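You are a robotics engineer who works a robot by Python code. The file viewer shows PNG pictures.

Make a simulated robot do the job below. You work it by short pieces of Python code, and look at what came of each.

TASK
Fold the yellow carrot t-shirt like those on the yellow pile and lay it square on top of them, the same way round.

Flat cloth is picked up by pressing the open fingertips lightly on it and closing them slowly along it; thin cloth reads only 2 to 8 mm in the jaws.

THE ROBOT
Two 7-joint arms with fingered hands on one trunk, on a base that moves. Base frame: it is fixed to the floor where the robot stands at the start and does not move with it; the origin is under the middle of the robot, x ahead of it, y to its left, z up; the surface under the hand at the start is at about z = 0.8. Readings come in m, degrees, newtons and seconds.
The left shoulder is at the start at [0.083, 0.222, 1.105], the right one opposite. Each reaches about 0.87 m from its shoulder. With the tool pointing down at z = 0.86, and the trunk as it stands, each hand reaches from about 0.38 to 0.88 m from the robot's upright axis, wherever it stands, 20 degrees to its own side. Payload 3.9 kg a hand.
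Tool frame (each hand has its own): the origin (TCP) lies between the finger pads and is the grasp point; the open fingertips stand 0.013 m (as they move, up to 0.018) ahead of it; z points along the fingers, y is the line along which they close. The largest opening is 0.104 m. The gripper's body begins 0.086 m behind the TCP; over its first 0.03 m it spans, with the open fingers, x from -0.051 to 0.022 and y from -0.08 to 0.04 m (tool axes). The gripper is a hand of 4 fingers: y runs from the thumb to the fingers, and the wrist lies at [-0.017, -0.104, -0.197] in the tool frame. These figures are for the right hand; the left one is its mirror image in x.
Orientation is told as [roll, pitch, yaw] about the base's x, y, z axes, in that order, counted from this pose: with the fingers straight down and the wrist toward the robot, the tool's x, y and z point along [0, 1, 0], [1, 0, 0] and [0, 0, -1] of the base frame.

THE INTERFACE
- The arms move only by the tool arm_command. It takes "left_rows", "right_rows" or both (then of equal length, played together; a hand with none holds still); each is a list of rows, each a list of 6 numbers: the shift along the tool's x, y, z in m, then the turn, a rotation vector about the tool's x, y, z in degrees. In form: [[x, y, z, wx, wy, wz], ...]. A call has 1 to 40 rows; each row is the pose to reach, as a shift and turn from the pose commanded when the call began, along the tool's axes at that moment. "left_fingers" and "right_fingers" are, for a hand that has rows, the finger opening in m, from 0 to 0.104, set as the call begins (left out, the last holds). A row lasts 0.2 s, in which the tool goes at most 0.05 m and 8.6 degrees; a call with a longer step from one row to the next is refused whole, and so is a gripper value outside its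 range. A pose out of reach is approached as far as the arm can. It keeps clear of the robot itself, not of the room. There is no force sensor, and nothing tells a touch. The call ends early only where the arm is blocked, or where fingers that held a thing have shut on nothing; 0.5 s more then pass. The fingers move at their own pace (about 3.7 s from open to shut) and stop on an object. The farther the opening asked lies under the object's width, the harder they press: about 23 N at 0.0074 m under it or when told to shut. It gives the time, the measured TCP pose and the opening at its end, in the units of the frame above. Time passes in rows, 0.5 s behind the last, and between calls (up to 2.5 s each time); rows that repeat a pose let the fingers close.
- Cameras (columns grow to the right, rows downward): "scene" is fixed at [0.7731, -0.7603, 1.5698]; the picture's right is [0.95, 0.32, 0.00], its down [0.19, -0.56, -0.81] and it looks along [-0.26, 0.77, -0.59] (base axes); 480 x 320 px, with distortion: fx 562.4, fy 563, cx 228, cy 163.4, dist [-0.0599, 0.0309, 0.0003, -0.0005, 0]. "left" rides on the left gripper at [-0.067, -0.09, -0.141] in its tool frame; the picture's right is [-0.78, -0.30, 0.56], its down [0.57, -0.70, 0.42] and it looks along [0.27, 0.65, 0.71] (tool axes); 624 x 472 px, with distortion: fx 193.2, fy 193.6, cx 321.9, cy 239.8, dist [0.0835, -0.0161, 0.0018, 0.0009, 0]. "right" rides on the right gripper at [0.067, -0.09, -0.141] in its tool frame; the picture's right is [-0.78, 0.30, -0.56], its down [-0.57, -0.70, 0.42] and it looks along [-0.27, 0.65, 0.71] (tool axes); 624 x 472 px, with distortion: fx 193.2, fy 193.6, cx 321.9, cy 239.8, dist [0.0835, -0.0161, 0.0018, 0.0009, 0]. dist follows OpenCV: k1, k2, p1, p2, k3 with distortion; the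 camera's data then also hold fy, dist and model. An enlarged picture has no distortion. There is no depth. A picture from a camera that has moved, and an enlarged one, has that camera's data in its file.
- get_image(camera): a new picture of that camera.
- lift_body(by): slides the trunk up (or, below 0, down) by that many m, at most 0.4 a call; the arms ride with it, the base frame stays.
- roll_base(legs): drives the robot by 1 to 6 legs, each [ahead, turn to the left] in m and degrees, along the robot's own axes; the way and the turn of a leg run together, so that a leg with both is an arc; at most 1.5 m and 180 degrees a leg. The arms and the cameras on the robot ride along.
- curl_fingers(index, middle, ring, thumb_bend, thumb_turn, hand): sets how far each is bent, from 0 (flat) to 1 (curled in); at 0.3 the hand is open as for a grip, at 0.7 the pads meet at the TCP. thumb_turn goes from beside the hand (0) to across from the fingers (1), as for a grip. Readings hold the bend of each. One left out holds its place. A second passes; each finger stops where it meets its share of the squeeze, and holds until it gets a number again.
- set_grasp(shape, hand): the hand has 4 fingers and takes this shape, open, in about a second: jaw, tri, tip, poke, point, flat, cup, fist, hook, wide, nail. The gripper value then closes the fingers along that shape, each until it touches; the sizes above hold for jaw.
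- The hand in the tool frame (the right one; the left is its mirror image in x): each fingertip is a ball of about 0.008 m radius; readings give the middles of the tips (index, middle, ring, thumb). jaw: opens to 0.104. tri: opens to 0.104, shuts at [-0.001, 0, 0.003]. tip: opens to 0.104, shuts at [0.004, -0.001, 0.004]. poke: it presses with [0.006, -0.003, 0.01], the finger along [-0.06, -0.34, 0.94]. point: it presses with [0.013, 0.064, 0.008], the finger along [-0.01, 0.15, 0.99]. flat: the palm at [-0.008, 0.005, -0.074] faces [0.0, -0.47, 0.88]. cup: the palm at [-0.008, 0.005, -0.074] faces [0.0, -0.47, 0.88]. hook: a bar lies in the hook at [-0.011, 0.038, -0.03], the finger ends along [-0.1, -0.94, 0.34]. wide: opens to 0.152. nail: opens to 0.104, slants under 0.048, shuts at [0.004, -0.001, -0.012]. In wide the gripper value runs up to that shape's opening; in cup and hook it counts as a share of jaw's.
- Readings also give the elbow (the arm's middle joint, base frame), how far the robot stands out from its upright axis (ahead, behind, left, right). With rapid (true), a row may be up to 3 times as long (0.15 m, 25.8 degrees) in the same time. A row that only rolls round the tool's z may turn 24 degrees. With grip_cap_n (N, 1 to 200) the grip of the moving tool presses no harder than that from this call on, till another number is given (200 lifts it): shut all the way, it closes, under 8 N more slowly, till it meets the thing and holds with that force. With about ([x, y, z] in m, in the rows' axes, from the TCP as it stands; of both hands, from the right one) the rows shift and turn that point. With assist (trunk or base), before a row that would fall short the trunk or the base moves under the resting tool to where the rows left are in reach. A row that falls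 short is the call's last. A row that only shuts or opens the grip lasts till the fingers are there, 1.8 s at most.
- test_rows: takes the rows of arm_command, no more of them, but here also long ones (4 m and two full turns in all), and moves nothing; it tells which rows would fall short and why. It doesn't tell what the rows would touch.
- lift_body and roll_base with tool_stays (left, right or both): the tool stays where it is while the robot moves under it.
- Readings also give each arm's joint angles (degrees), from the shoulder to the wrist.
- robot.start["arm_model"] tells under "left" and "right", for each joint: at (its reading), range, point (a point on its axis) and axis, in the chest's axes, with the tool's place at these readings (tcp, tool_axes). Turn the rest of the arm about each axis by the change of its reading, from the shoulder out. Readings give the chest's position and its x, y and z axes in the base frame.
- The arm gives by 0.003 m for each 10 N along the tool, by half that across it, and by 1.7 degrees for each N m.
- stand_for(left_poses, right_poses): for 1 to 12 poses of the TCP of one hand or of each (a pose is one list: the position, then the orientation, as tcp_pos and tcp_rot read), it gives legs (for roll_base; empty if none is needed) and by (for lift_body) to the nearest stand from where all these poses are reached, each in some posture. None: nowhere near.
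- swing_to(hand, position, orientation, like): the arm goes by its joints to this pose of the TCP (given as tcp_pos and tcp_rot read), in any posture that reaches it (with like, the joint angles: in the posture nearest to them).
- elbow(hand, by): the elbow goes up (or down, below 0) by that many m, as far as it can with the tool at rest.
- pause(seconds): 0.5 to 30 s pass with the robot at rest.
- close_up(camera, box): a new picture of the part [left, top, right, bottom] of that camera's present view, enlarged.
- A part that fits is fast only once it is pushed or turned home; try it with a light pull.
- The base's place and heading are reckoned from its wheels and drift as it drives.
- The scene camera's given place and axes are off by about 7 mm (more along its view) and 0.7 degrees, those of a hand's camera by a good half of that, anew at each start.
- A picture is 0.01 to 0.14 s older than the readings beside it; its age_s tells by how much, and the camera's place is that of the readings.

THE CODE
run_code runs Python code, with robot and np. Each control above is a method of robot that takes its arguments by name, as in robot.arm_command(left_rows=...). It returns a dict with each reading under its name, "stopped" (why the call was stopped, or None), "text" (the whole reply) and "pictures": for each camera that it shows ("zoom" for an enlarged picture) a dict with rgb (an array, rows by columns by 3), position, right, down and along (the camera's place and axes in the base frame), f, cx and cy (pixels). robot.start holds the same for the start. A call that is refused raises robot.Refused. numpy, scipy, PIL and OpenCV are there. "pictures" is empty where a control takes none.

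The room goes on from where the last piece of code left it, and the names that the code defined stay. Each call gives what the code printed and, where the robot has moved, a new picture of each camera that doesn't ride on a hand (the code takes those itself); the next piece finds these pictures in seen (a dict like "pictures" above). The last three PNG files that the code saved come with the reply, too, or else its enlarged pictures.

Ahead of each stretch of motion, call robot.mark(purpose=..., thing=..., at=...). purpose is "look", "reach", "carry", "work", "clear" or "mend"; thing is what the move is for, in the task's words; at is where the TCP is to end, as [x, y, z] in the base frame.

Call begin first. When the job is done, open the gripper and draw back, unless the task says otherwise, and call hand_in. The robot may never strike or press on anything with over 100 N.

Request:
begin()

```text
The code runs in /workdir/runs/start0.
clock: 0.0
left_tcp_pos: [0.5106, 0.1798, 1.0191]
left_tcp_rot: [-0.3, -0.5, -0.2]
left_width: 0.1037
left_shape: jaw
left_bend: [0.3, 0.3, 0.3, 0.3, 0.98]
left_fingertips: [[-0.0112, 0.059, 0.0029], [0.0115, 0.0601, 0.0046], [0.0348, 0.0601, 0.0], [-0.0004, -0.0606, 0.0011]]
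left_joint angles: [41.0, 61.4, -20.8, 136.4, 55.3, -101.4, 60.6]
left_elbow: [0.2448, 0.4489, 1.0252]
right_tcp_pos: [0.5129, -0.1608, 1.0164]
right_tcp_rot: [0.0, 0.3, 0.3]
right_width: 0.1037
right_shape: jaw
right_bend: [0.3, 0.3, 0.3, 0.3, 0.98]
right_fingertips: [[0.012, 0.0589, 0.0032], [-0.0108, 0.0604, 0.0042], [-0.0349, 0.0597, -0.0001], [0.0003, -0.0603, 0.0009]]
right_joint angles: [45.3, 60.2, -25.7, 135.3, 55.3, -102.0, 63.3]
right_elbow: [0.2601, -0.4409, 1.0321]
trunk travel left (down, up): [-0.553, 0.387]
robot x, y, heading: [0.0, 0.0041, -0.1]
stands out: [0.59, 0.24, 0.52, 0.52]
chest position: [0.0003, -0.0001, 1.1021]
chest axes: [[1.0, 0.0, -0.0002], [0.0, 1.0, 0.0], [0.0002, 0.0, 1.0]]
at 0 s; pictures: scene
```

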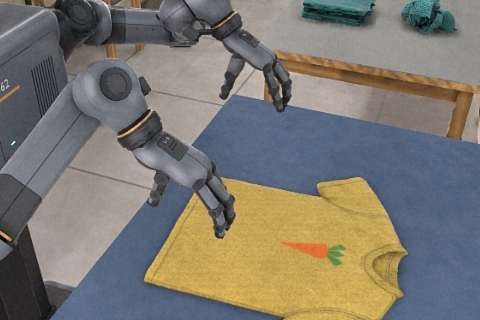

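```python
from PIL import Image
import json
print(robot.start.keys())
P={}
for c in ['scene','left','right']:
    r=robot.get_image(camera=c)
    p=r['pictures'][c]; P[c]=p
    print(c,{k:v for k,v in p.items() if k!='rgb'})
    im=Image.fromarray(p['rgb']); im=im.resize((im.width*2,im.height*2),Image.LANCZOS); im.save(f'{c}0.png')
print(robot.start['arm_model'])
```

```text
dict_keys(['stopped', 'text', 'clock', 'left_tcp_pos', 'left_tcp_rot', 'left_width', 'left_shape', 'left_bend', 'left_fingertips', 'left_joint angles', 'left_elbow', 'right_tcp_pos', 'right_tcp_rot', 'right_width', 'right_shape', 'right_bend', 'right_fingertips', 'right_joint angles', 'right_elbow', 'trunk travel left (down, up)', 'robot x, y, heading', 'stands out', 'chest position', 'chest axes', 'pictures', 'arm_model'])
scene {'position': array([ 0.7731, -0.7603,  1.5698]), 'right': array([0.9482, 0.3176, 0.    ]), 'down': array([ 0.1873, -0.5591, -0.8077]), 'along': array([-0.2565,  0.7659, -0.5896]), 'f': 562.4, 'cx': 228.0, 'cy': 163.4, 'fy': 563.0, 'dist': array([-0.0599,  0.0309,  0.0003, -0.0005,  0.    ]), 'model': 'radial', 'age_s': 0.082}
left {'position': array([0.4199, 0.1144, 1.1594]), 'right': array([-0.2941, -0.7777, -0.5557]), 'down': array([-0.6959,  0.5728, -0.4333]), 'along': array([ 0.6552,  0.2593, -0.7095]), 'f': 193.2, 'cx': 321.9, 'cy': 239.8, 'fy': 193.6, 'dist': array([ 0.0835, -0.0161,  0.0018,  0.0009,  0.    ]), 'model': 'radial', 'age_s': 0.033}
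right {'position': array([ 0.4229, -0.0937,  1.1585]), 'right': array([ 0.3033, -0.774 ,  0.5559]), 'down': array([-0.7006, -0.5765, -0.4205]), 'along': array([ 0.6459, -0.2619, -0.7171]), 'f': 193.2, 'cx': 321.9, 'cy': 239.8, 'fy': 193.6, 'dist': array([ 0.0835, -0.0161,  0.0018,  0.0009,  0.    ]), 'model': 'radial', 'age_s': 0.053}
{'left': {'at': [40.97, 61.36, -20.83, 136.38, 55.3, -101.42, 60.59], 'range': [[-66.0, 170.0], [-23.0, 147.0], [-147.0, 147.0], [2.0, 144.0], [-164.0, 164.0], [-115.0, 115.0], [-172.0, 172.0]], 'point': [[0.0698, 0.1535, -0.0019], [0.0833, 0.2215, 0.0029], [0.1241, 0.2932, -0.0241], [0.2451, 0.4493, -0.0773], [0.3017, 0.3653, -0.027], [0.4042, 0.1979, 0.1107], [0.4377, 0.1976, 0.0671]], 'axis': [[0.0001, -0.9553, -0.2955], [0.755, -0.1938, 0.6265], [-0.4703, -0.8257, 0.3114], [0.1586, -0.4262, -0.8906], [-0.2583, 0.8527, -0.4541], [-0.6931, -0.491, -0.5278], [-0.6085, 0.006, 0.7936]], 'slides': [False, False, False, False, False, False, False], 'tcp': [0.5103, 0.1798, -0.0849], 'tool_axes': [[0.0037, 1.0, -0.0047], [1.0, -0.0036, 0.0084], [0.0084, -0.0047, -1.0]]}, 'right': {'at': [45.32, 60.23, -25.73, 135.33, 55.27, -102.05, 63.27], 'range': [[-66.0, 170.0], [-23.0, 147.0], [-147.0, 147.0], [2.0, 144.0], [-164.0, 164.0], [-115.0, 115.0], [-172.0, 172.0]], 'point': [[0.0698, -0.1536, -0.0019], [0.0844, -0.2213, 0.0039], [0.1295, -0.291, -0.0212], [0.2598, -0.4409, -0.0702], [0.313, -0.3532, -0.0226], [0.4091, -0.178, 0.11], [0.442, -0.1778, 0.0659]], 'axis': [[-0.0001, -0.9553, 0.2955], [-0.7031, -0.2101, -0.6794], [0.5197, -0.8039, -0.2892], [-0.1321, -0.4101, 0.9024], [0.2238, 0.8746, 0.4302], [0.7183, -0.4463, 0.5337], [0.5975, 0.0029, -0.8019]], 'slides': [False, False, False, False, False, False, False], 'tcp': [0.5124, -0.1607, -0.0871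], 'tool_axes': [[-0.0048, 1.0, 0.0], [1.0, 0.0048, -0.0054], [-0.0054, 0.0, -1.0]]}}
at 0 s; pictures: scene0.png, left0.png, right0.png
```

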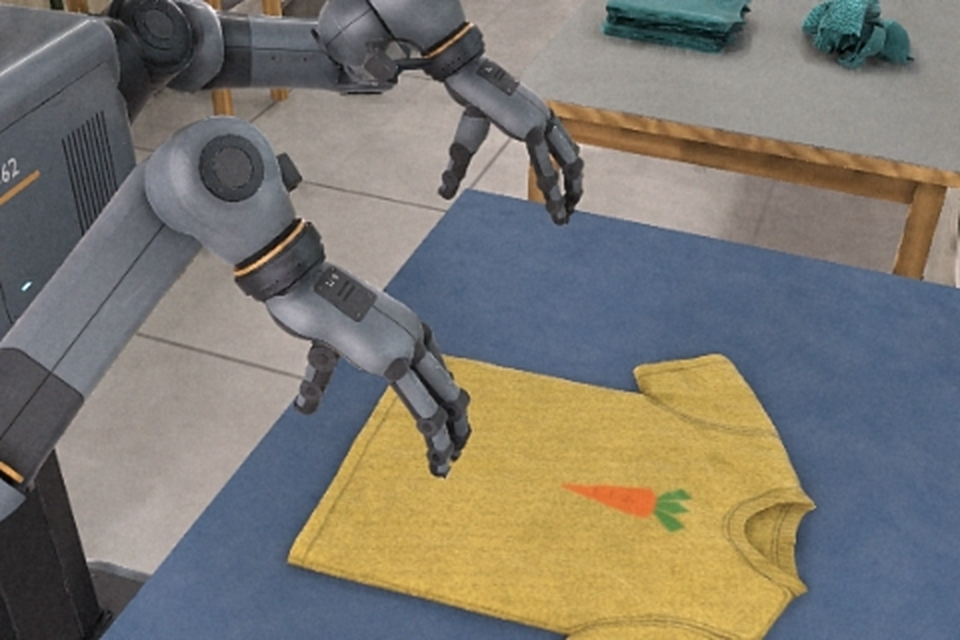

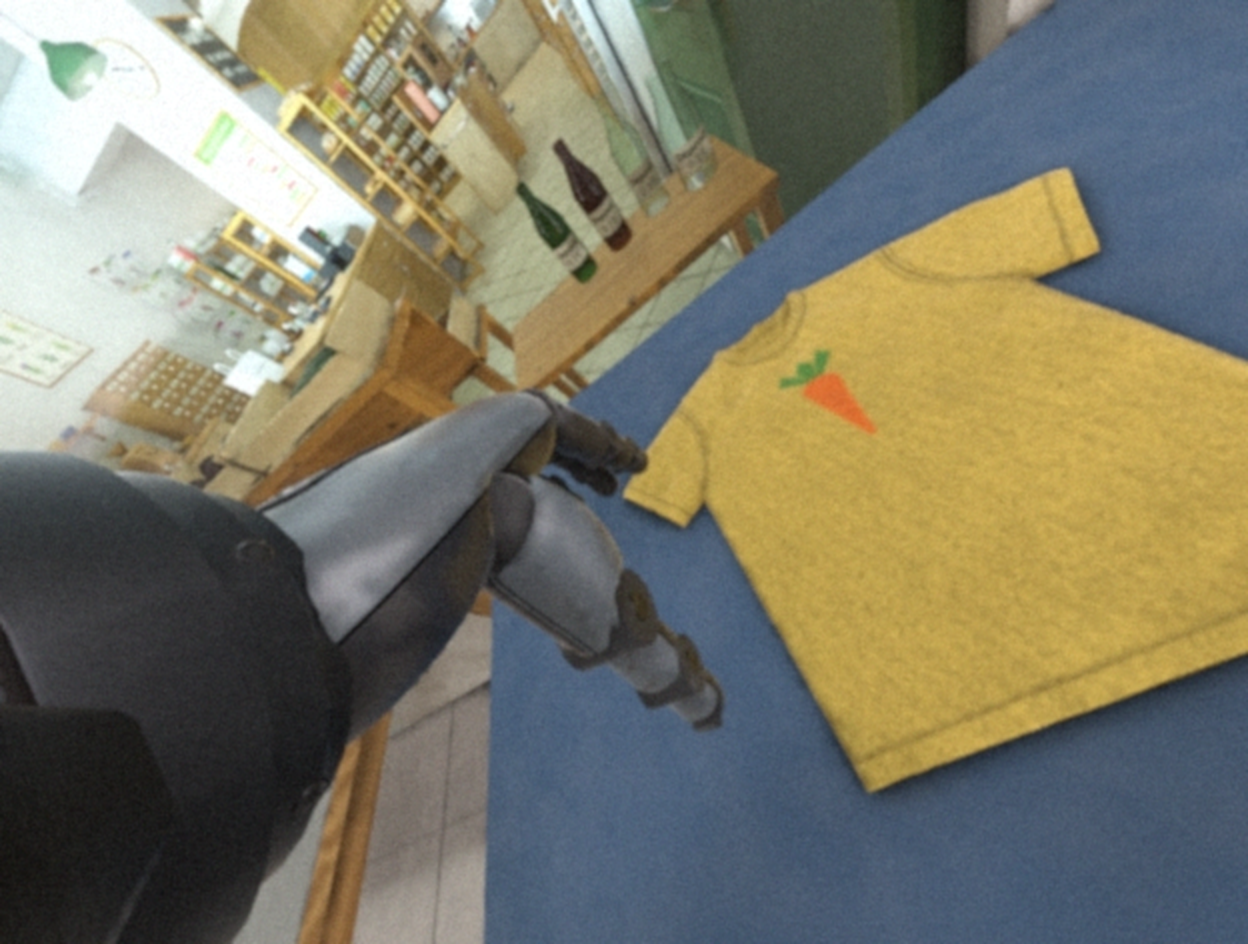

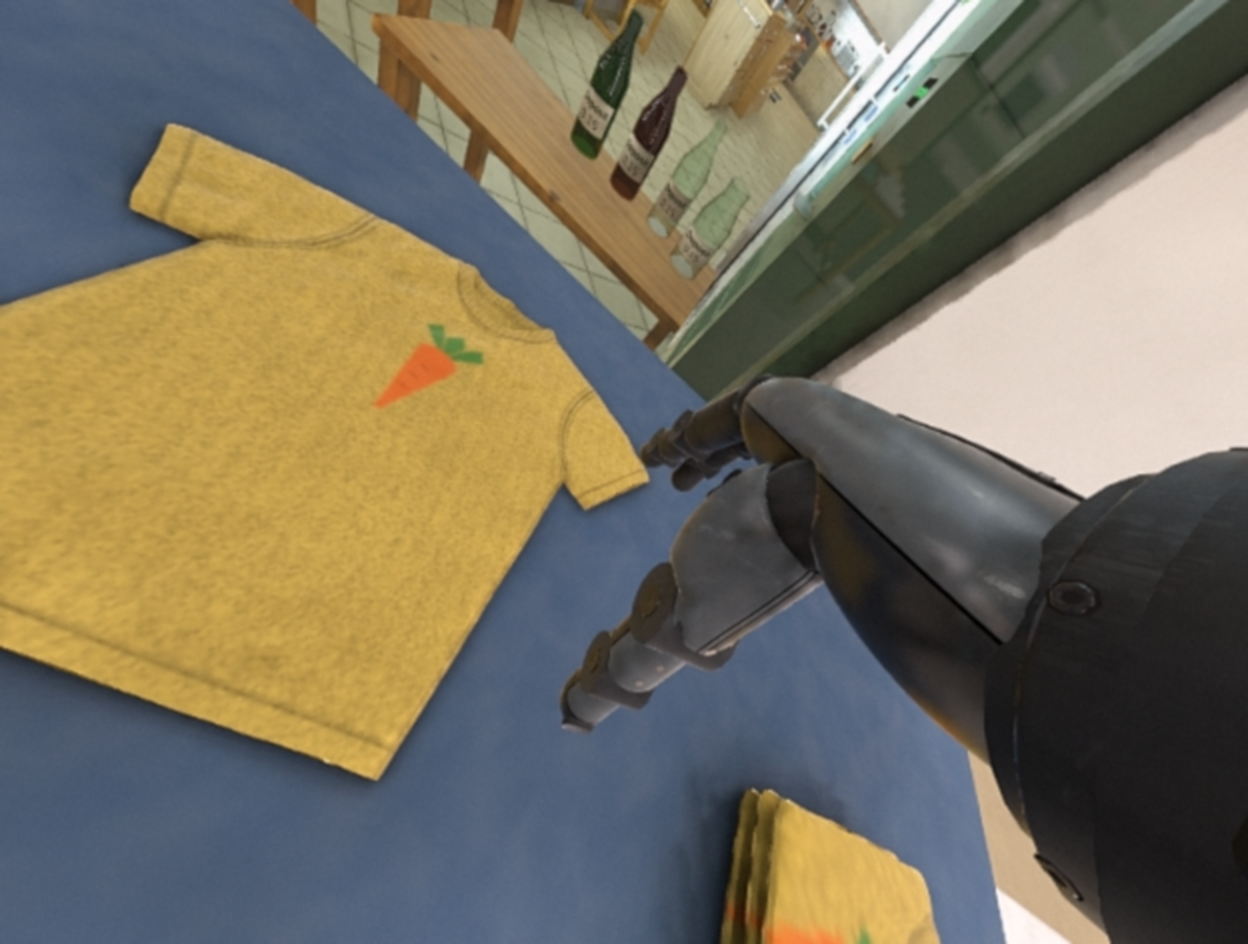

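```python
import cv2
from scipy.spatial.transform import Rotation as Rot
def proj(p,X):
    X=np.asarray(X,float); d=X-p['position']
    z=d@p['along']; x=d@p['right']/z; y=d@p['down']/z
    k=p.get('dist',None)
    if k is not None and len(k):
        r2=x*x+y*y; s=1+k[0]*r2+k[1]*r2*r2+k[4]*r2**3
        x,y=x*s+2*k[2]*x*y+k[3]*(r2+2*x*x), y*s+k[2]*(r2+2*y*y)+2*k[3]*x*y
        bad=(z<=0)|(r2>4.6)
    else: bad=z<=0
    u=p['f']*x+p['cx']; v=p.get('fy',p['f'])*y+p['cy']
    u=np.where(bad,-1e4,u)
    return np.stack([u,v],-1)
def ray(p,u,v):
    xd=(u-p['cx'])/p['f']; yd=(v-p['cy'])/p.get('fy',p['f']); x,y=xd,yd
    k=p.get('dist',None)
    if k is not None and len(k):
        for i in range(60):
            r2=x*x+y*y; s=1+k[0]*r2+k[1]*r2*r2+k[4]*r2**3
            x=(xd-(2*k[2]*x*y+k[3]*(r2+2*x*x)))/s; y=(yd-(k[2]*(r2+2*y*y)+2*k[3]*x*y))/s
    d=p['along']+x*p['right']+y*p['down']
    return d/np.linalg.norm(d)
def hit(p,u,v,z=0.8):
    d=ray(p,u,v); t=(z-p['position'][2])/d[2]; return p['position']+t*d
def tri(obs):
    A=np.zeros((3,3)); b=np.zeros(3)
    for p,u,v in obs:
        d=ray(p,u,v); M=np.eye(3)-np.outer(d,d); A+=M; b+=M@p['position']
    X=np.linalg.solve(A,b)
    return X,[float(np.linalg.norm(np.cross(X-p['position'],ray(p,u,v)))) for p,u,v in obs]
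def ortho(p,xr=(0.25,1.05),yr=(-0.8,0.5),z=0.8,res=0.001,grid=0.1):
    xs=np.arange(xr[1],xr[0],-res); ys=np.arange(yr[1],yr[0],-res)
    Xg,Yg=np.meshgrid(xs,ys,indexing='ij')
    uv=proj(p,np.stack([Xg,Yg,np.full_like(Xg,z)],-1)).astype(np.float32)
    im=cv2.remap(p['rgb'],uv[...,0],uv[...,1],cv2.INTER_CUBIC)
    im=np.ascontiguousarray(im)
    if grid:
        ov=im.copy()
        for x in np.arange(np.ceil(xr[0]/grid-1e-6)*grid,xr[1],grid):
            r=int(round((xr[1]-x)/res)); cv2.line(ov,(0,r),(im.shape[1],r),(255,255,255),1); cv2.putText(im,f'{x:.2f}',(2,r-2),0,0.45,(255,255,255),1);cv2.putText(ov,f'{x:.2f}',(2,r-2),0,0.45,(255,255,255),1)
        for y in np.arange(np.ceil(yr[0]/grid-1e-6)*grid,yr[1],grid):
            c=int(round((yr[1]-y)/res)); cv2.line(ov,(c,0),(c,im.shape[0]),(255,255,255),1); cv2.putText(im,f'{y:.2f}',(c+2,12),0,0.45,(255,255,255),1);cv2.putText(ov,f'{y:.2f}',(c+2,12),0,0.45,(255,255,255),1)
        im=cv2.addWeighted(im,0.65,ov,0.35,0)
    return im
def save(im,n): Image.fromarray(im).save(n)
for c in P: save(ortho(P[c]),f'o_{c}.png')
S,L,R=P['scene'],P['left'],P['right']
pts={'carrot tip':[(S,281,242.5),(L,438,217),(R,187.5,203.5)],
'hem R':[(S,144,281),(R,188.5,389.5)],
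'armpit L':[(S,320,196),(L,353,251.5),(R,101.5,120)],
'cuffL top':[(S,361,177),(L,312,248),(R,84.5,62)],
'cuffL bot':[(S,317,183.5),(L,342,263),(R,65.5,104)],
'neckL':[(S,408,252.5),(L,358,176),(R,237,133)],
'neckR':[(S,403.5,295.5),(L,399,145),(R,276,165)],
'cuffR top':[(L,534,84),(R,324,240)],
'cuffR bot':[(L,550,125),(R,292.5,254.5)],
'armpitR':[(L,516,140),(R,282,242)]}
for k,o in pts.items(): print(k,*[np.round(a,4) for a in tri(o)])
```

```text
carrot tip [0.62   0.0248 0.8068] [0.0049 0.0039 0.0072]
hem R [ 0.4057 -0.1418  0.7899] [0.002 0.002]
armpit L [0.6631 0.1904 0.8056] [0.0049 0.0035 0.0078]
cuffL top [0.7377 0.2793 0.8108] [0.0052 0.0041 0.0085]
cuffL bot [0.6491 0.2226 0.8112] [0.0041 0.0033 0.0067]
neckL [0.8577 0.0809 0.802 ] [0.0057 0.0048 0.0086]
neckR [ 0.8556 -0.0337  0.8028] [0.0051 0.0088 0.0119]
cuffR top [ 0.7299 -0.2217  0.8227] [0.0007 0.0007]
cuffR bot [ 0.6473 -0.1707  0.8176] [0.0006 0.0006]
armpitR [ 0.6626 -0.139   0.8117] [0.0009 0.0009]
at 0 s; pictures: o_scene.png, o_left.png, o_right.png
```

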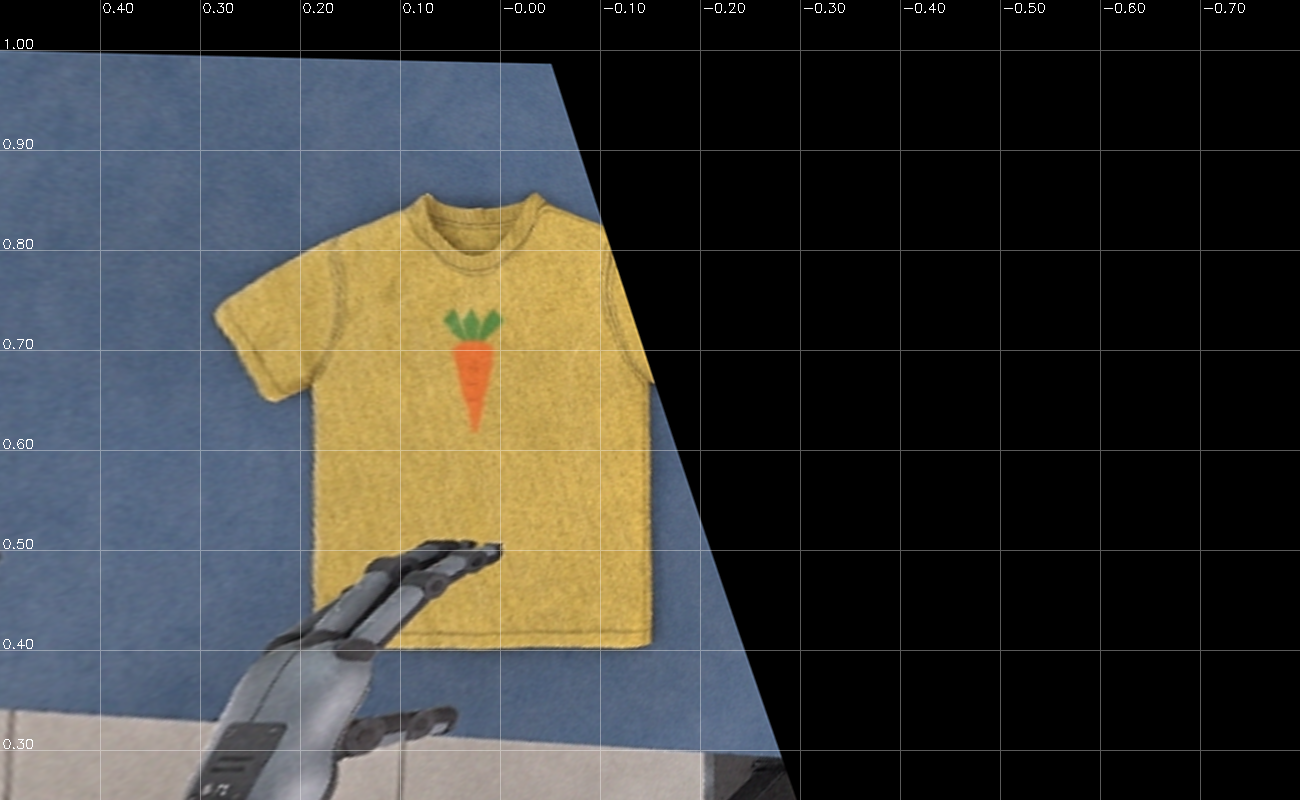

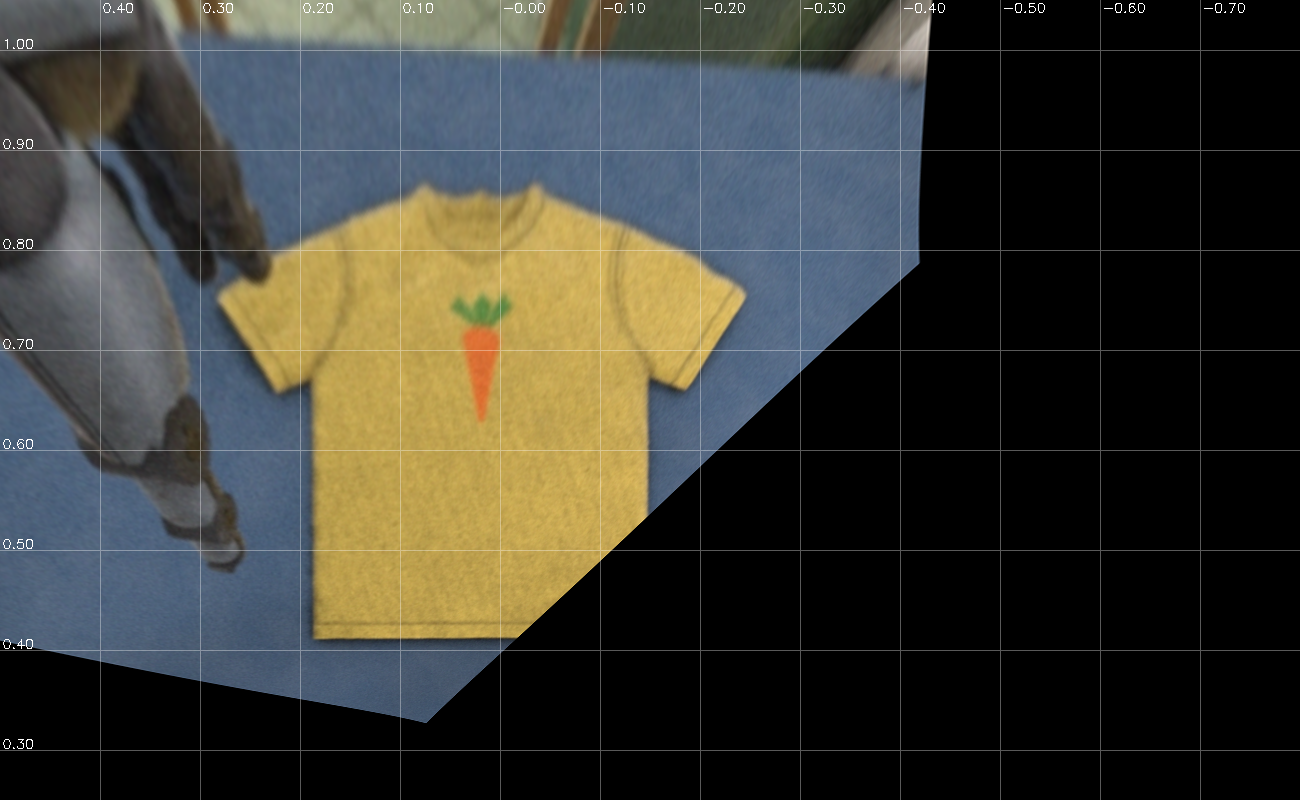

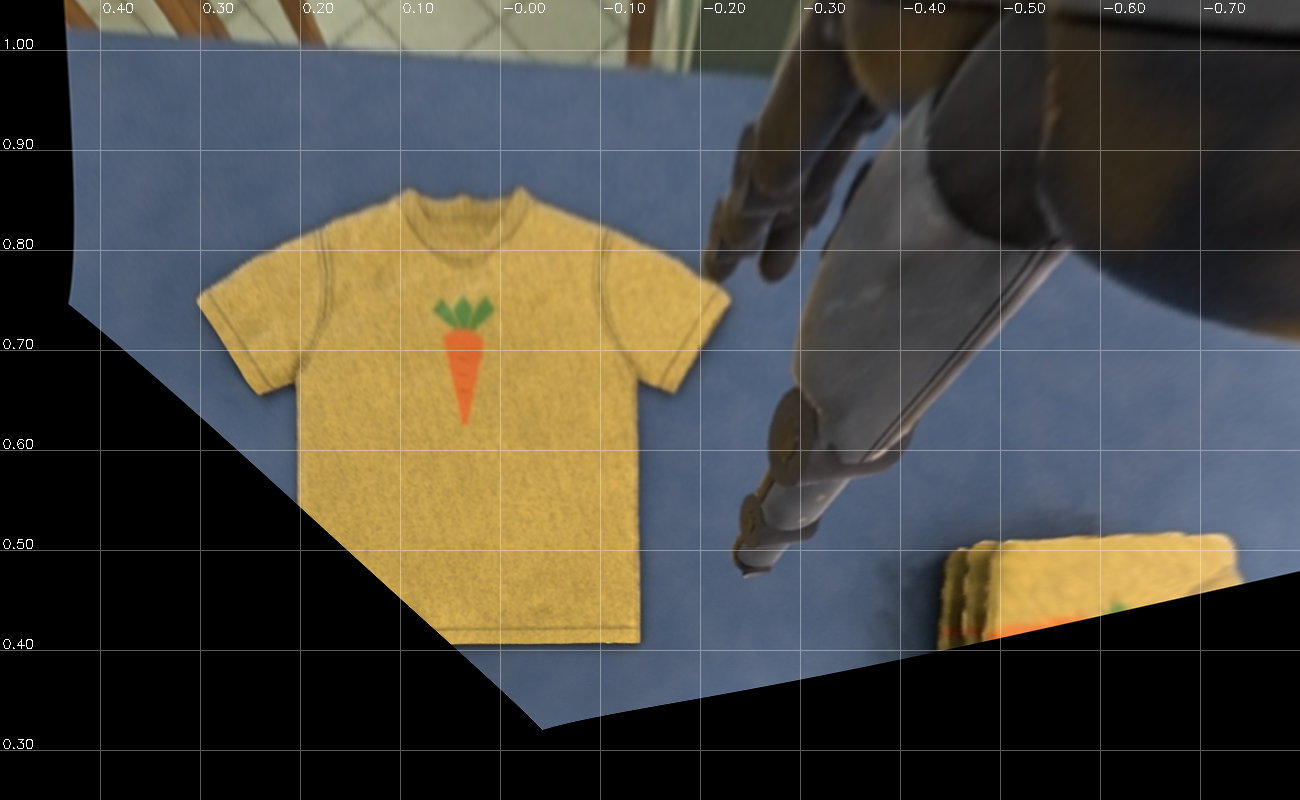

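```python
r=robot.close_up(camera='right',box=[340,372,490,472]); z=r['pictures']['zoom']; print(z['rgb'].shape); save(z['rgb'],'z1.png')
r=robot.close_up(camera='scene',box=[280,0,480,100]); z=r['pictures']['zoom']; save(z['rgb'],'z2.png')
r=robot.close_up(camera='scene',box=[300,160,480,320]); z=r['pictures']['zoom']; save(z['rgb'],'z3.png')
```

```text
(471, 624, 3)
at 0 s; pictures: z1.png, z2.png, z3.png
```

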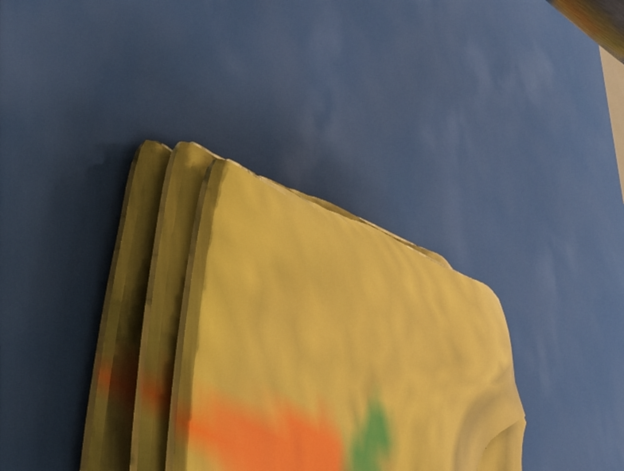

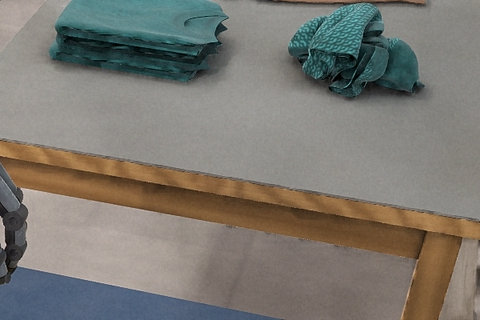

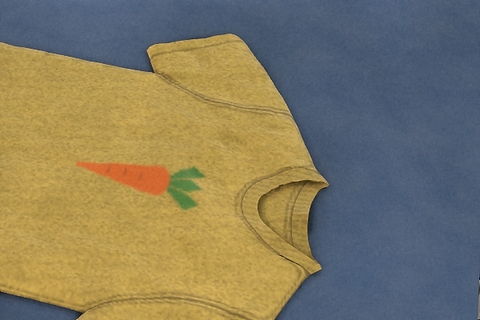

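```python
R0=np.array([[0,1,0],[1,0,0],[0,0,-1.]]).T
def RM(rpy): return Rot.from_euler('xyz',rpy,degrees=True).as_matrix()@R0
def RPY(M): return Rot.from_matrix(M@R0.T).as_euler('xyz',degrees=True)
st=robot.start
last=st
cmd={h:(np.array(st[h+'_tcp_pos']),RM(st[h+'_tcp_rot'])) for h in ['left','right']}
CAM={}
for h in ['left','right']:
    p=P[h]; t,M=cmd[h]
    CAM[h]=dict(position=M.T@(p['position']-t),right=M.T@p['right'],down=M.T@p['down'],along=M.T@p['along'])
def vcam(h,pos,M):
    c=dict(P[h]); c['position']=np.asarray(pos)+M@CAM[h]['position']
    for k in ['right','down','along']: c[k]=M@CAM[h][k]
    return c
mask=np.zeros((472,624),np.uint8)
cv2.fillPoly(mask,[np.array([(318,232),(380,184),(410,188),(540,245),(624,220),(624,472),(548,472),(490,385),(405,300),(295,370),(277,362),(335,270)])],255)
for uv in [(376,395),(381,396),(390,399),(459,436),(363,470),(383,470),(467,468)]:
    print(uv,[np.round(hit(R,*uv,z),3).tolist() for z in (0.80,0.83,0.85)])
pile=np.array([[x,y,z] for x in np.linspace(0.29,0.51,6) for y in np.linspace(-0.70,-0.41,7) for z in (0.8,0.85)])
dt=cv2.distanceTransform(255-mask,cv2.DIST_L2,3)
out=[]
for x in (0.40,0.45,0.51,0.58):
  for y in (-0.2,-0.28,-0.36,-0.44,-0.52):
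    for z in (1.02,1.08):
      for yaw in (0,-15,-30,-45,-60,-75):
        for pitch in (0,15,30):
          for roll in (0,-15,-30):
            M=Rot.from_euler('z',yaw,degrees=True).as_matrix()@RM([roll,pitch,0])
            c=vcam('right',[x,y,z],M); uv=proj(c,pile)
            if uv[:,0].min()<5 or uv[:,0].max()>618 or uv[:,1].min()<5 or uv[:,1].max()>466: continue
            m=dt[uv[:,1].astype(int),uv[:,0].astype(int)].min()
            if m<3: continue
            cost=np.linalg.norm(np.array([x,y,z])-cmd['right'][0])+0.25*Rot.from_matrix(M@cmd['right'][1].T).magnitude()
            out.append((round(cost,3),x,y,z,yaw,pitch,roll,m,np.round(c['position'],2).tolist()))
out.sort(); print(len(out))
for o in out[:25]: print(o)
```

```text
(376, 395) [[0.501, -0.459, 0.8], [0.494, -0.429, 0.83], [0.49, -0.408, 0.85]]
(381, 396) [[0.504, -0.473, 0.8], [0.497, -0.441, 0.83], [0.492, -0.42, 0.85]]
(390, 399) [[0.507, -0.498, 0.8], [0.5, -0.464, 0.83], [0.495, -0.442, 0.85]]
(459, 436) [[0.515, -0.72, 0.8], [0.507, -0.668, 0.83], [0.502, -0.633, 0.85]]
(363, 470) [[0.402, -0.444, 0.8], [0.404, -0.415, 0.83], [0.405, -0.395, 0.85]]
(383, 470) [[0.411, -0.488, 0.8], [0.412, -0.455, 0.83], [0.413, -0.433, 0.85]]
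(467, 468) [[0.47, -0.734, 0.8], [0.466, -0.681, 0.83], [0.463, -0.645, 0.85]]
64
(np.float64(0.438), 0.45, -0.44, 1.08, 0, 15, -30, np.float32(9.5851), [0.39, -0.31, 1.19])
(np.float64(0.439), 0.4, -0.44, 1.08, 0, 0, -30, np.float32(5.4772), [0.31, -0.31, 1.17])
(np.float64(0.44), 0.45, -0.44, 1.08, -15, 0, -30, np.float32(4.6486), [0.4, -0.29, 1.17])
(np.float64(0.453), 0.4, -0.44, 1.08, 0, 15, -30, np.float32(9.5851), [0.34, -0.31, 1.19])
(np.float64(0.454), 0.4, -0.44, 1.08, -15, 0, -30, np.float32(6.0179), [0.35, -0.29, 1.17])
(np.float64(0.46), 0.4, -0.44, 1.08, -15, 15, -30, np.float32(5.0629), [0.37, -0.3, 1.19])
(np.float64(0.469), 0.51, -0.44, 1.08, -15, 30, -30, np.float32(4.1079), [0.51, -0.31, 1.2])
(np.float64(0.469), 0.51, -0.44, 1.08, 0, 30, -30, np.float32(7.8015), [0.48, -0.31, 1.2])
(np.float64(0.473), 0.4, -0.36, 1.08, -45, 0, -30, np.float32(6.0179), [0.43, -0.2, 1.17])
(np.float64(0.476), 0.45, -0.44, 1.08, 0, 30, -30, np.float32(3.2793), [0.42, -0.31, 1.2])
(np.float64(0.476), 0.58, -0.44, 1.08, -15, 30, -30, np.float32(5.0629), [0.58, -0.31, 1.2])
(np.float64(0.477), 0.58, -0.44, 1.08, 0, 30, -30, np.float32(13.693), [0.55, -0.31, 1.2])
(np.float64(0.485), 0.4, -0.2, 1.08, -75, 0, -30, np.float32(6.1443), [0.5, -0.08, 1.17])
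(np.float64(0.493), 0.4, -0.44, 1.08, -30, 0, -30, np.float32(5.4772), [0.39, -0.28, 1.17])
(np.float64(0.509), 0.45, -0.36, 1.08, -60, 0, -30, np.float32(10.9544), [0.52, -0.22, 1.17])
(np.float64(0.516), 0.58, -0.52, 1.08, 0, 30, -15, np.float32(3.2793), [0.56, -0.42, 1.23])
(np.float64(0.522), 0.4, -0.52, 1.02, 0, 15, -30, np.float32(12.8644), [0.34, -0.39, 1.13])
(np.float64(0.526), 0.4, -0.28, 1.08, -75, 0, -30, np.float32(5.0629), [0.5, -0.16, 1.17])
(np.float64(0.527), 0.4, -0.52, 1.08, 0, 15, -30, np.float32(28.3059), [0.34, -0.39, 1.19])
(np.float64(0.528), 0.4, -0.36, 1.08, -60, 0, -30, np.float32(10.7929), [0.47, -0.22, 1.17])
(np.float64(0.528), 0.45, -0.44, 1.08, -45, 0, -30, np.float32(4.1079), [0.48, -0.28, 1.17])
(np.float64(0.534), 0.4, -0.52, 1.08, -15, 15, -30, np.float32(16.1437), [0.37, -0.38, 1.19])
(np.float64(0.541), 0.51, -0.52, 1.02, -15, 30, -30, np.float32(8.7565), [0.51, -0.39, 1.14])
(np.float64(0.543), 0.4, -0.44, 1.08, -45, 0, -30, np.float32(16.0173), [0.43, -0.28, 1.17])
(np.float64(0.547), 0.51, -0.52, 1.08, -15, 30, -30, np.float32(26.269503), [0.51, -0.39, 1.2])
at 0 s; pictures: none, as the robot has not moved
```

```python
from scipy.spatial.transform import Slerp
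from scipy.interpolate import PchipInterpolator, CubicSpline
def Rz(a): return Rot.from_euler('z',a,degrees=True).as_matrix()
def Rax(ax,a):
    ax=np.asarray(ax,float); return Rot.from_rotvec(ax/np.linalg.norm(ax)*np.radians(a)).as_matrix()
def torows(h,poses,base=None):
    t,M=base or cmd[h]
    return [list(map(float,np.r_[M.T@(np.asarray(p)-t),Rot.from_matrix(M.T@Q).as_rotvec(degrees=True)])) for p,Q in poses]
def curve(way):
    # way: list of (pos,M) incl. start; returns f(u), u in [0,len-1]
    ps=np.array([w[0] for w in way],float); u=np.arange(len(way))
    fp=PchipInterpolator(u,ps) if len(way)>2 else (lambda s: ps[0]+(ps[1]-ps[0])*s)
    sl=Slerp(u,Rot.from_matrix([w[1] for w in way]))
    return lambda s:(np.array(fp(s)),sl(float(np.clip(s,0,len(way)-1))).as_matrix())
def sample(fs,U,v=0.04,w=7.0,ease=True,nmin=2):
    us=np.linspace(0,U,301); c=np.zeros(301)
    D=np.zeros(300)
    for f in fs.values():
        q=[f(u) for u in us]
        dp=np.linalg.norm(np.diff([a[0] for a in q],axis=0),axis=1)/v
        rr=Rot.from_matrix([a[1] for a in q]); dr=np.degrees((rr[1:]*rr[:-1].inv()).magnitude())/w
        D=np.maximum(D,np.maximum(dp,dr))
    c[1:]=np.cumsum(D+1e-9); T=c[-1]
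    for n in range(nmin,400):
        k=np.arange(n); wt=np.minimum(1,np.minimum((k+1)/2.5,(n-k)/3.0)) if ease else np.ones(n)
        if wt.sum()>=T: break
    s=np.cumsum(wt)/wt.sum()*T; uu=np.interp(s,c,us)
    return {h:[f(u) for u in uu] for h,f in fs.items()}
def plan(v=0.04,w=7.0,ease=True,start=None,**ways):
    start=start or cmd
    U=max(len(x) for x in ways.values()); fs={}
    for h,x in ways.items():
        f=curve([start[h]]+[(np.array(p,float),M) for p,M in x]); k=len(x)/U
        fs[h]=(lambda u,f=f,k=k:f(u*k))
    return sample(fs,U,v,w,ease)
def test(pl):
    kw={h+'_rows':torows(h,q[-40:] if len(q)<=40 else [q[i] for i in np.linspace(0,len(q)-1,40).round().astype(int)]) for h,q in pl.items()}
    r=robot.test_rows(**kw); print(r['text']); return r
def show(r):
    for h in ['left','right']:
        print(h,np.round(r[h+'_tcp_pos'],4),r[h+'_tcp_rot'],'w',r[h+'_width'],'err mm',np.round(1000*(np.array(r[h+'_tcp_pos'])-cmd[h][0]),1),'J',r[h+'_joint angles'])
    print('stopped:',r['stopped'],'| clock',r['clock'],'| chest',r['chest position'],'| base',r['robot x, y, heading'])
def sync(r,hs=('left','right')):
    for h in hs: cmd[h]=(np.array(r[h+'_tcp_pos']),RM(r[h+'_tcp_rot']))
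def run(pl,quiet=False,**kw):
    global last
    n=len(next(iter(pl.values())))
    for i in range(0,n,40):
        a={h+'_rows':torows(h,q[i:i+40]) for h,q in pl.items()}
        r=robot.arm_command(**a,**(kw if i==0 else {})); last=r
        for h,q in pl.items(): cmd[h]=q[i:i+40][-1]
        if r['stopped']:
            print('STOP',r['text']); break
    if not quiet: show(r)
    return r
def pic(c):
    return robot.get_image(camera=c)['pictures'][c]
def zoom(c,box):
    return robot.close_up(camera=c,box=[int(b) for b in box])['pictures']['zoom']
def big(p,n,k=2):
    im=Image.fromarray(p['rgb']); im.resize((int(im.width*k),int(im.height*k)),Image.LANCZOS).save(n)
M=Rz(-12)@RM([-28,26,0]); tgt=[0.53,-0.46,1.08]
uv=proj(vcam('right',tgt,M),pile); print(uv.min(0),uv.max(0),dt[uv[:,1].astype(int).clip(0,471),uv[:,0].astype(int)].min())
pl=plan(right=[(tgt,M)]); print(len(pl['right'])); r=test(pl)
```

```text
[ 74.36600602 219.67373912] [311.5409204  382.88042309] 7.3872
10
every row is in reach
right fingertips at the last pose, as now bent (base frame): [[0.58, -0.461, 1.046], [0.581, -0.483, 1.054], [0.582, -0.503, 1.068], [0.476, -0.449, 1.105]]
at 0 s; pictures: scene
```

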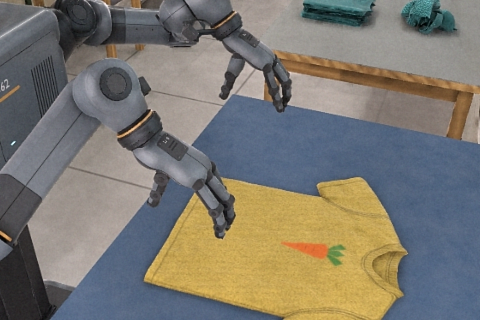

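```python
robot.mark(purpose='look',thing='yellow pile',at=tgt)
r=run(pl)
R1=pic('right'); big(R1,'a.png')
uv=proj(R1,pile); box=[uv[:,0].min()-5,uv[:,1].min()-5,uv[:,0].max()+5,uv[:,1].max()+5]
Z1=zoom('right',box); big(Z1,'b.png')
save(ortho(Z1,(0.25,0.6),(-0.75,-0.35),z=0.85,res=0.0004,grid=0.05),'c.png')
```

```text
left [0.5108 0.1799 1.0189] [-0.3, -0.5, -0.2] w 0.1037 err mm [ 0.2  0.1 -0.2] J [41.0, 61.4, -20.9, 136.4, 55.3, -101.4, 60.6]
right [ 0.5294 -0.4594  1.0798] [-28.2, 26.3, -12.2] w 0.1037 err mm [-0.6  0.6 -0.2] J [68.8, 85.2, -47.0, 98.1, 73.9, -109.4, 20.4]
stopped: None | clock 2.5 | chest [0.0003, -0.0001, 1.102] | base [0.0, 0.0041, -0.1]
at 2 s; pictures: scene, a.png, b.png, c.png
```

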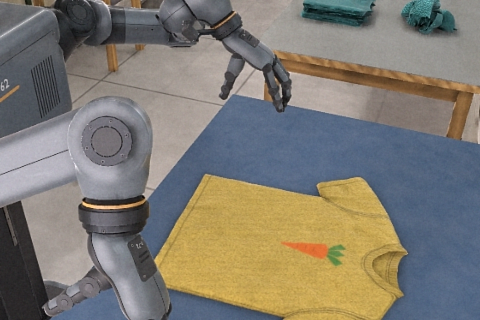

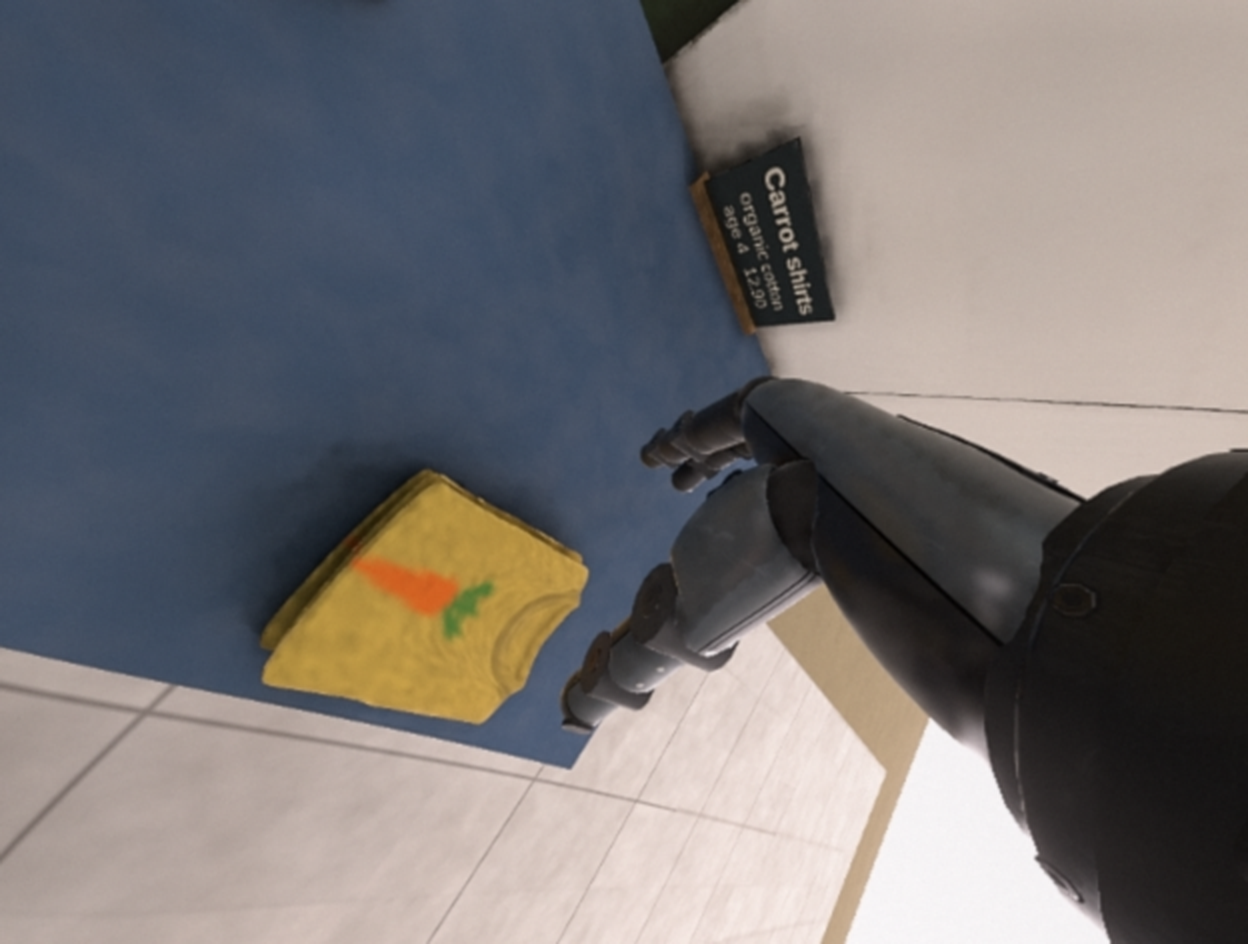

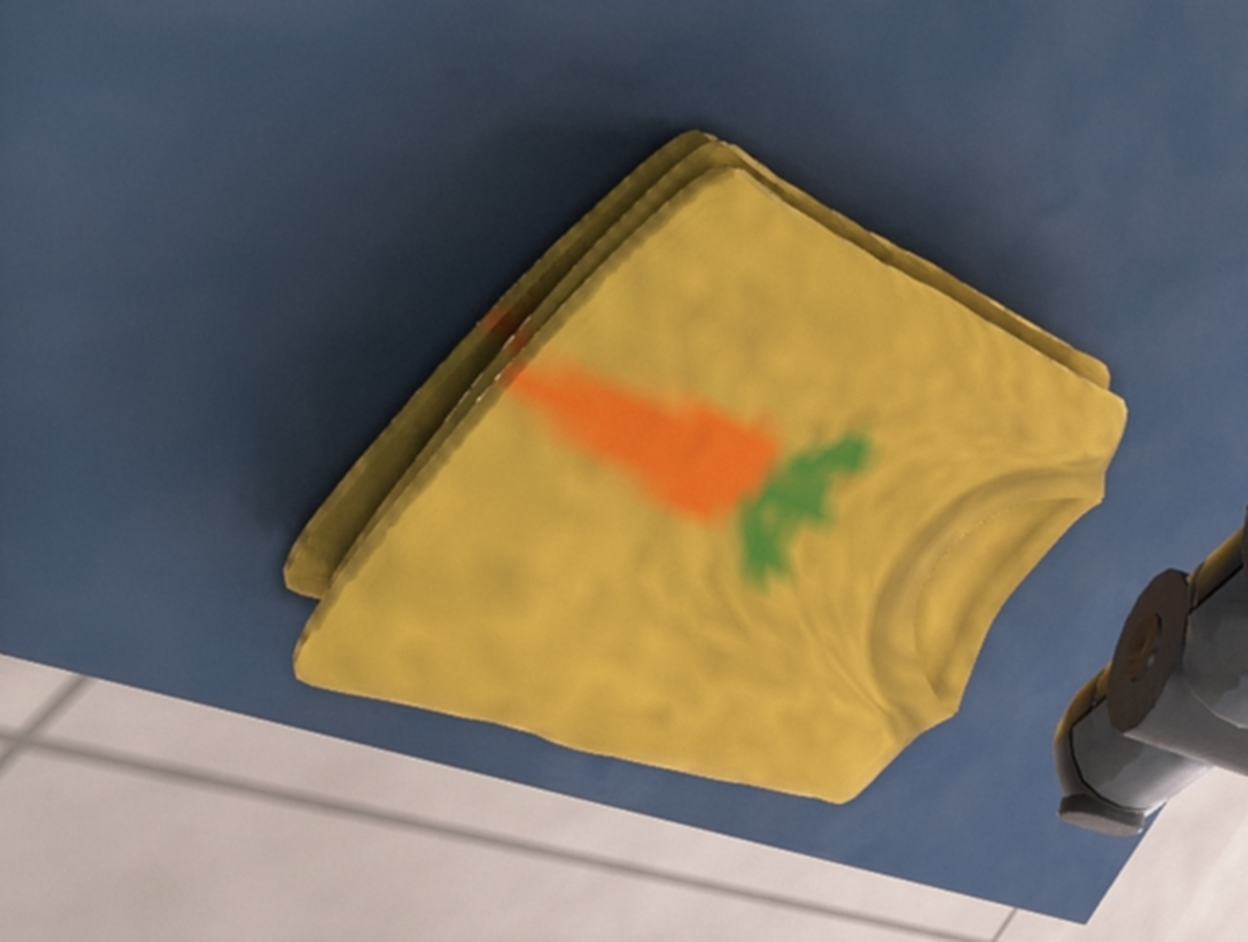

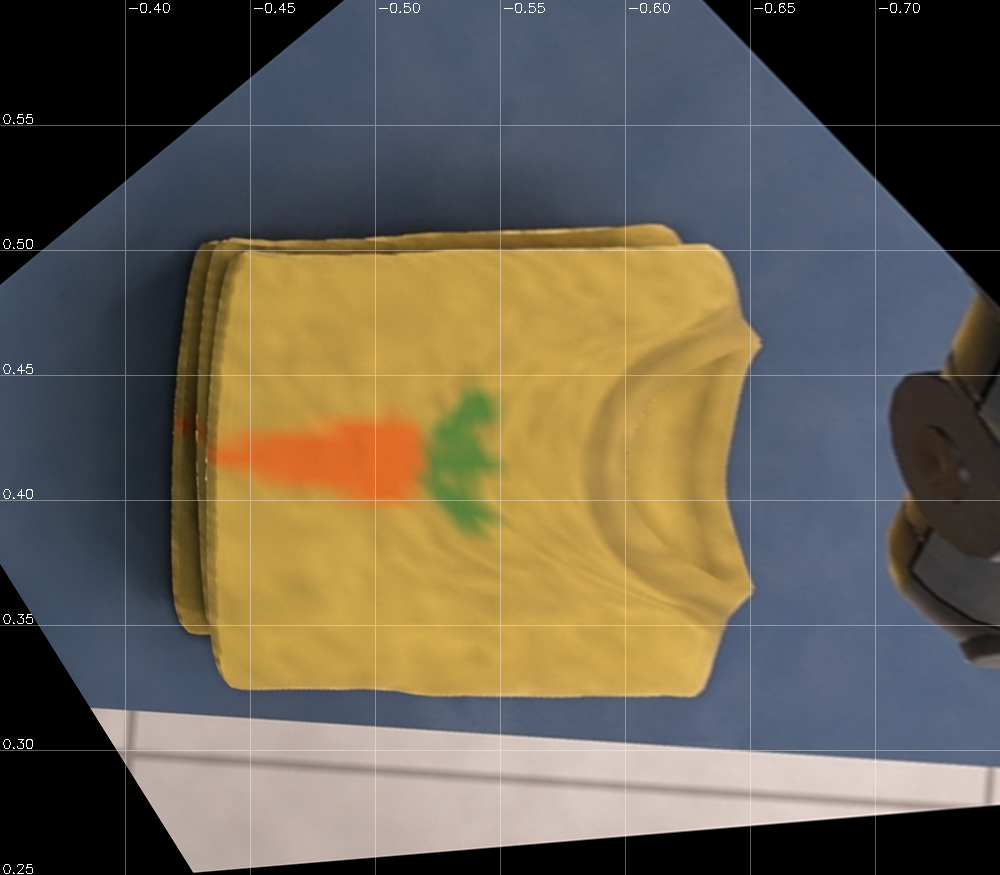

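```python
for k,o in {'top corner':[(R,390.5,399),(Z1,737/2,168/2)],'mid corner':[(R,383,395.5),(Z1,718/2,141/2)],'low corner':[(R,375.5,395),(Z1,695/2,130/2)],'shoulder':[(R,459,436),(Z1,1122/2,398/2)],'leaf':[(R,431,465),(Z1,866/2,434/2)]}.items():
    print(k,*[np.round(a,4) for a in tri(o)])
for k,uv in {'table corner':(571/2,768/2),'edge':(0,325),'far edge':(320,0),'far corner':(385,186),'sign':(345,92),'sign2':(375,167)}.items(): print(k,np.round(hit(R1,*uv,0.8),3))
for k,uv in {'wall foot':(385,312),'wall foot 2':(442,386),'wf3':(412,470)}.items(): print(k,np.round(hit(R1,*uv,0.0),3))
a=ortho(R,(0.3,0.55),(-0.72,-0.38),z=0.845,res=0.0005,grid=0.05); b=ortho(Z1,(0.3,0.55),(-0.72,-0.38),z=0.845,res=0.0005,grid=0.05)
save(np.hstack([a,b]),'a.png')
S1=pic('scene'); Zs=zoom('scene',[0,160,240,320]); big(Zs,'b.png')
# own kinematics
AM=st['arm_model']
def fk(h,q):
    m=AM[h]; T=np.eye(4); pts=[]
    for i in range(7):
        p=np.array(m['point'][i]); pts.append(T[:3,:3]@p+T[:3,3])
        Q=Rax(m['axis'][i],q[i]-m['at'][i]); A=np.eye(4); A[:3,:3]=Q; A[:3,3]=p-Q@p; T=T@A
    return T[:3,:3]@np.array(m['tcp'])+T[:3,3], T[:3,:3]@np.array(m['tool_axes']).T, np.array(pts)
p,Mx,pts=fk('right',last['right_joint angles']); print(p+last['chest position'],RPY(Mx),pts+last['chest position'])
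print(np.linalg.norm(pts[3]-pts[1]),np.linalg.norm(pts[5]-pts[3]),np.linalg.norm(pts[5]-p))
```

```text
top corner [ 0.4983 -0.4507  0.8426] [0.0008 0.0008]
mid corner [ 0.5008 -0.4453  0.8297] [0.0018 0.0018]
low corner [ 0.499  -0.4422  0.8144] [0.0021 0.0021]
shoulder [ 0.5023 -0.6324  0.8501] [0.0004 0.0004]
leaf [ 0.4439 -0.543   0.8488] [0.0012 0.0012]
table corner [ 0.26  -0.861  0.8  ]
edge [ 0.291 -0.334  0.8  ]
far edge [ 0.985 -0.327  0.8  ]
far corner [ 0.943 -0.777  0.8  ]
sign [ 0.95  -0.472  0.8  ]
sign2 [ 0.939 -0.689  0.8  ]
wall foot [ 0.803 -2.993  0.   ]
wall foot 2 [ 0.363 -7.955  0.   ]
wf3 [-1.686 -8.007  0.   ]
[ 0.52947407 -0.45938294  1.07868409] [-28.08536129  26.1699713  -12.1695797 ] [[ 0.0701     -0.1537      1.1001    ]
 [ 0.08925391 -0.2193267   1.11260417]
 [ 0.11956406 -0.29961382  1.12514943]
 [ 0.21635432 -0.47578121  1.16317304]
 [ 0.31990101 -0.44657288  1.19799036]
 [ 0.53236966 -0.38049157  1.28745177]
 [ 0.54039585 -0.4033626   1.23805788]]
0.29065553718590686 0.35269110374922247 0.22319538005560677
at 2 s; pictures: a.png, b.png
```

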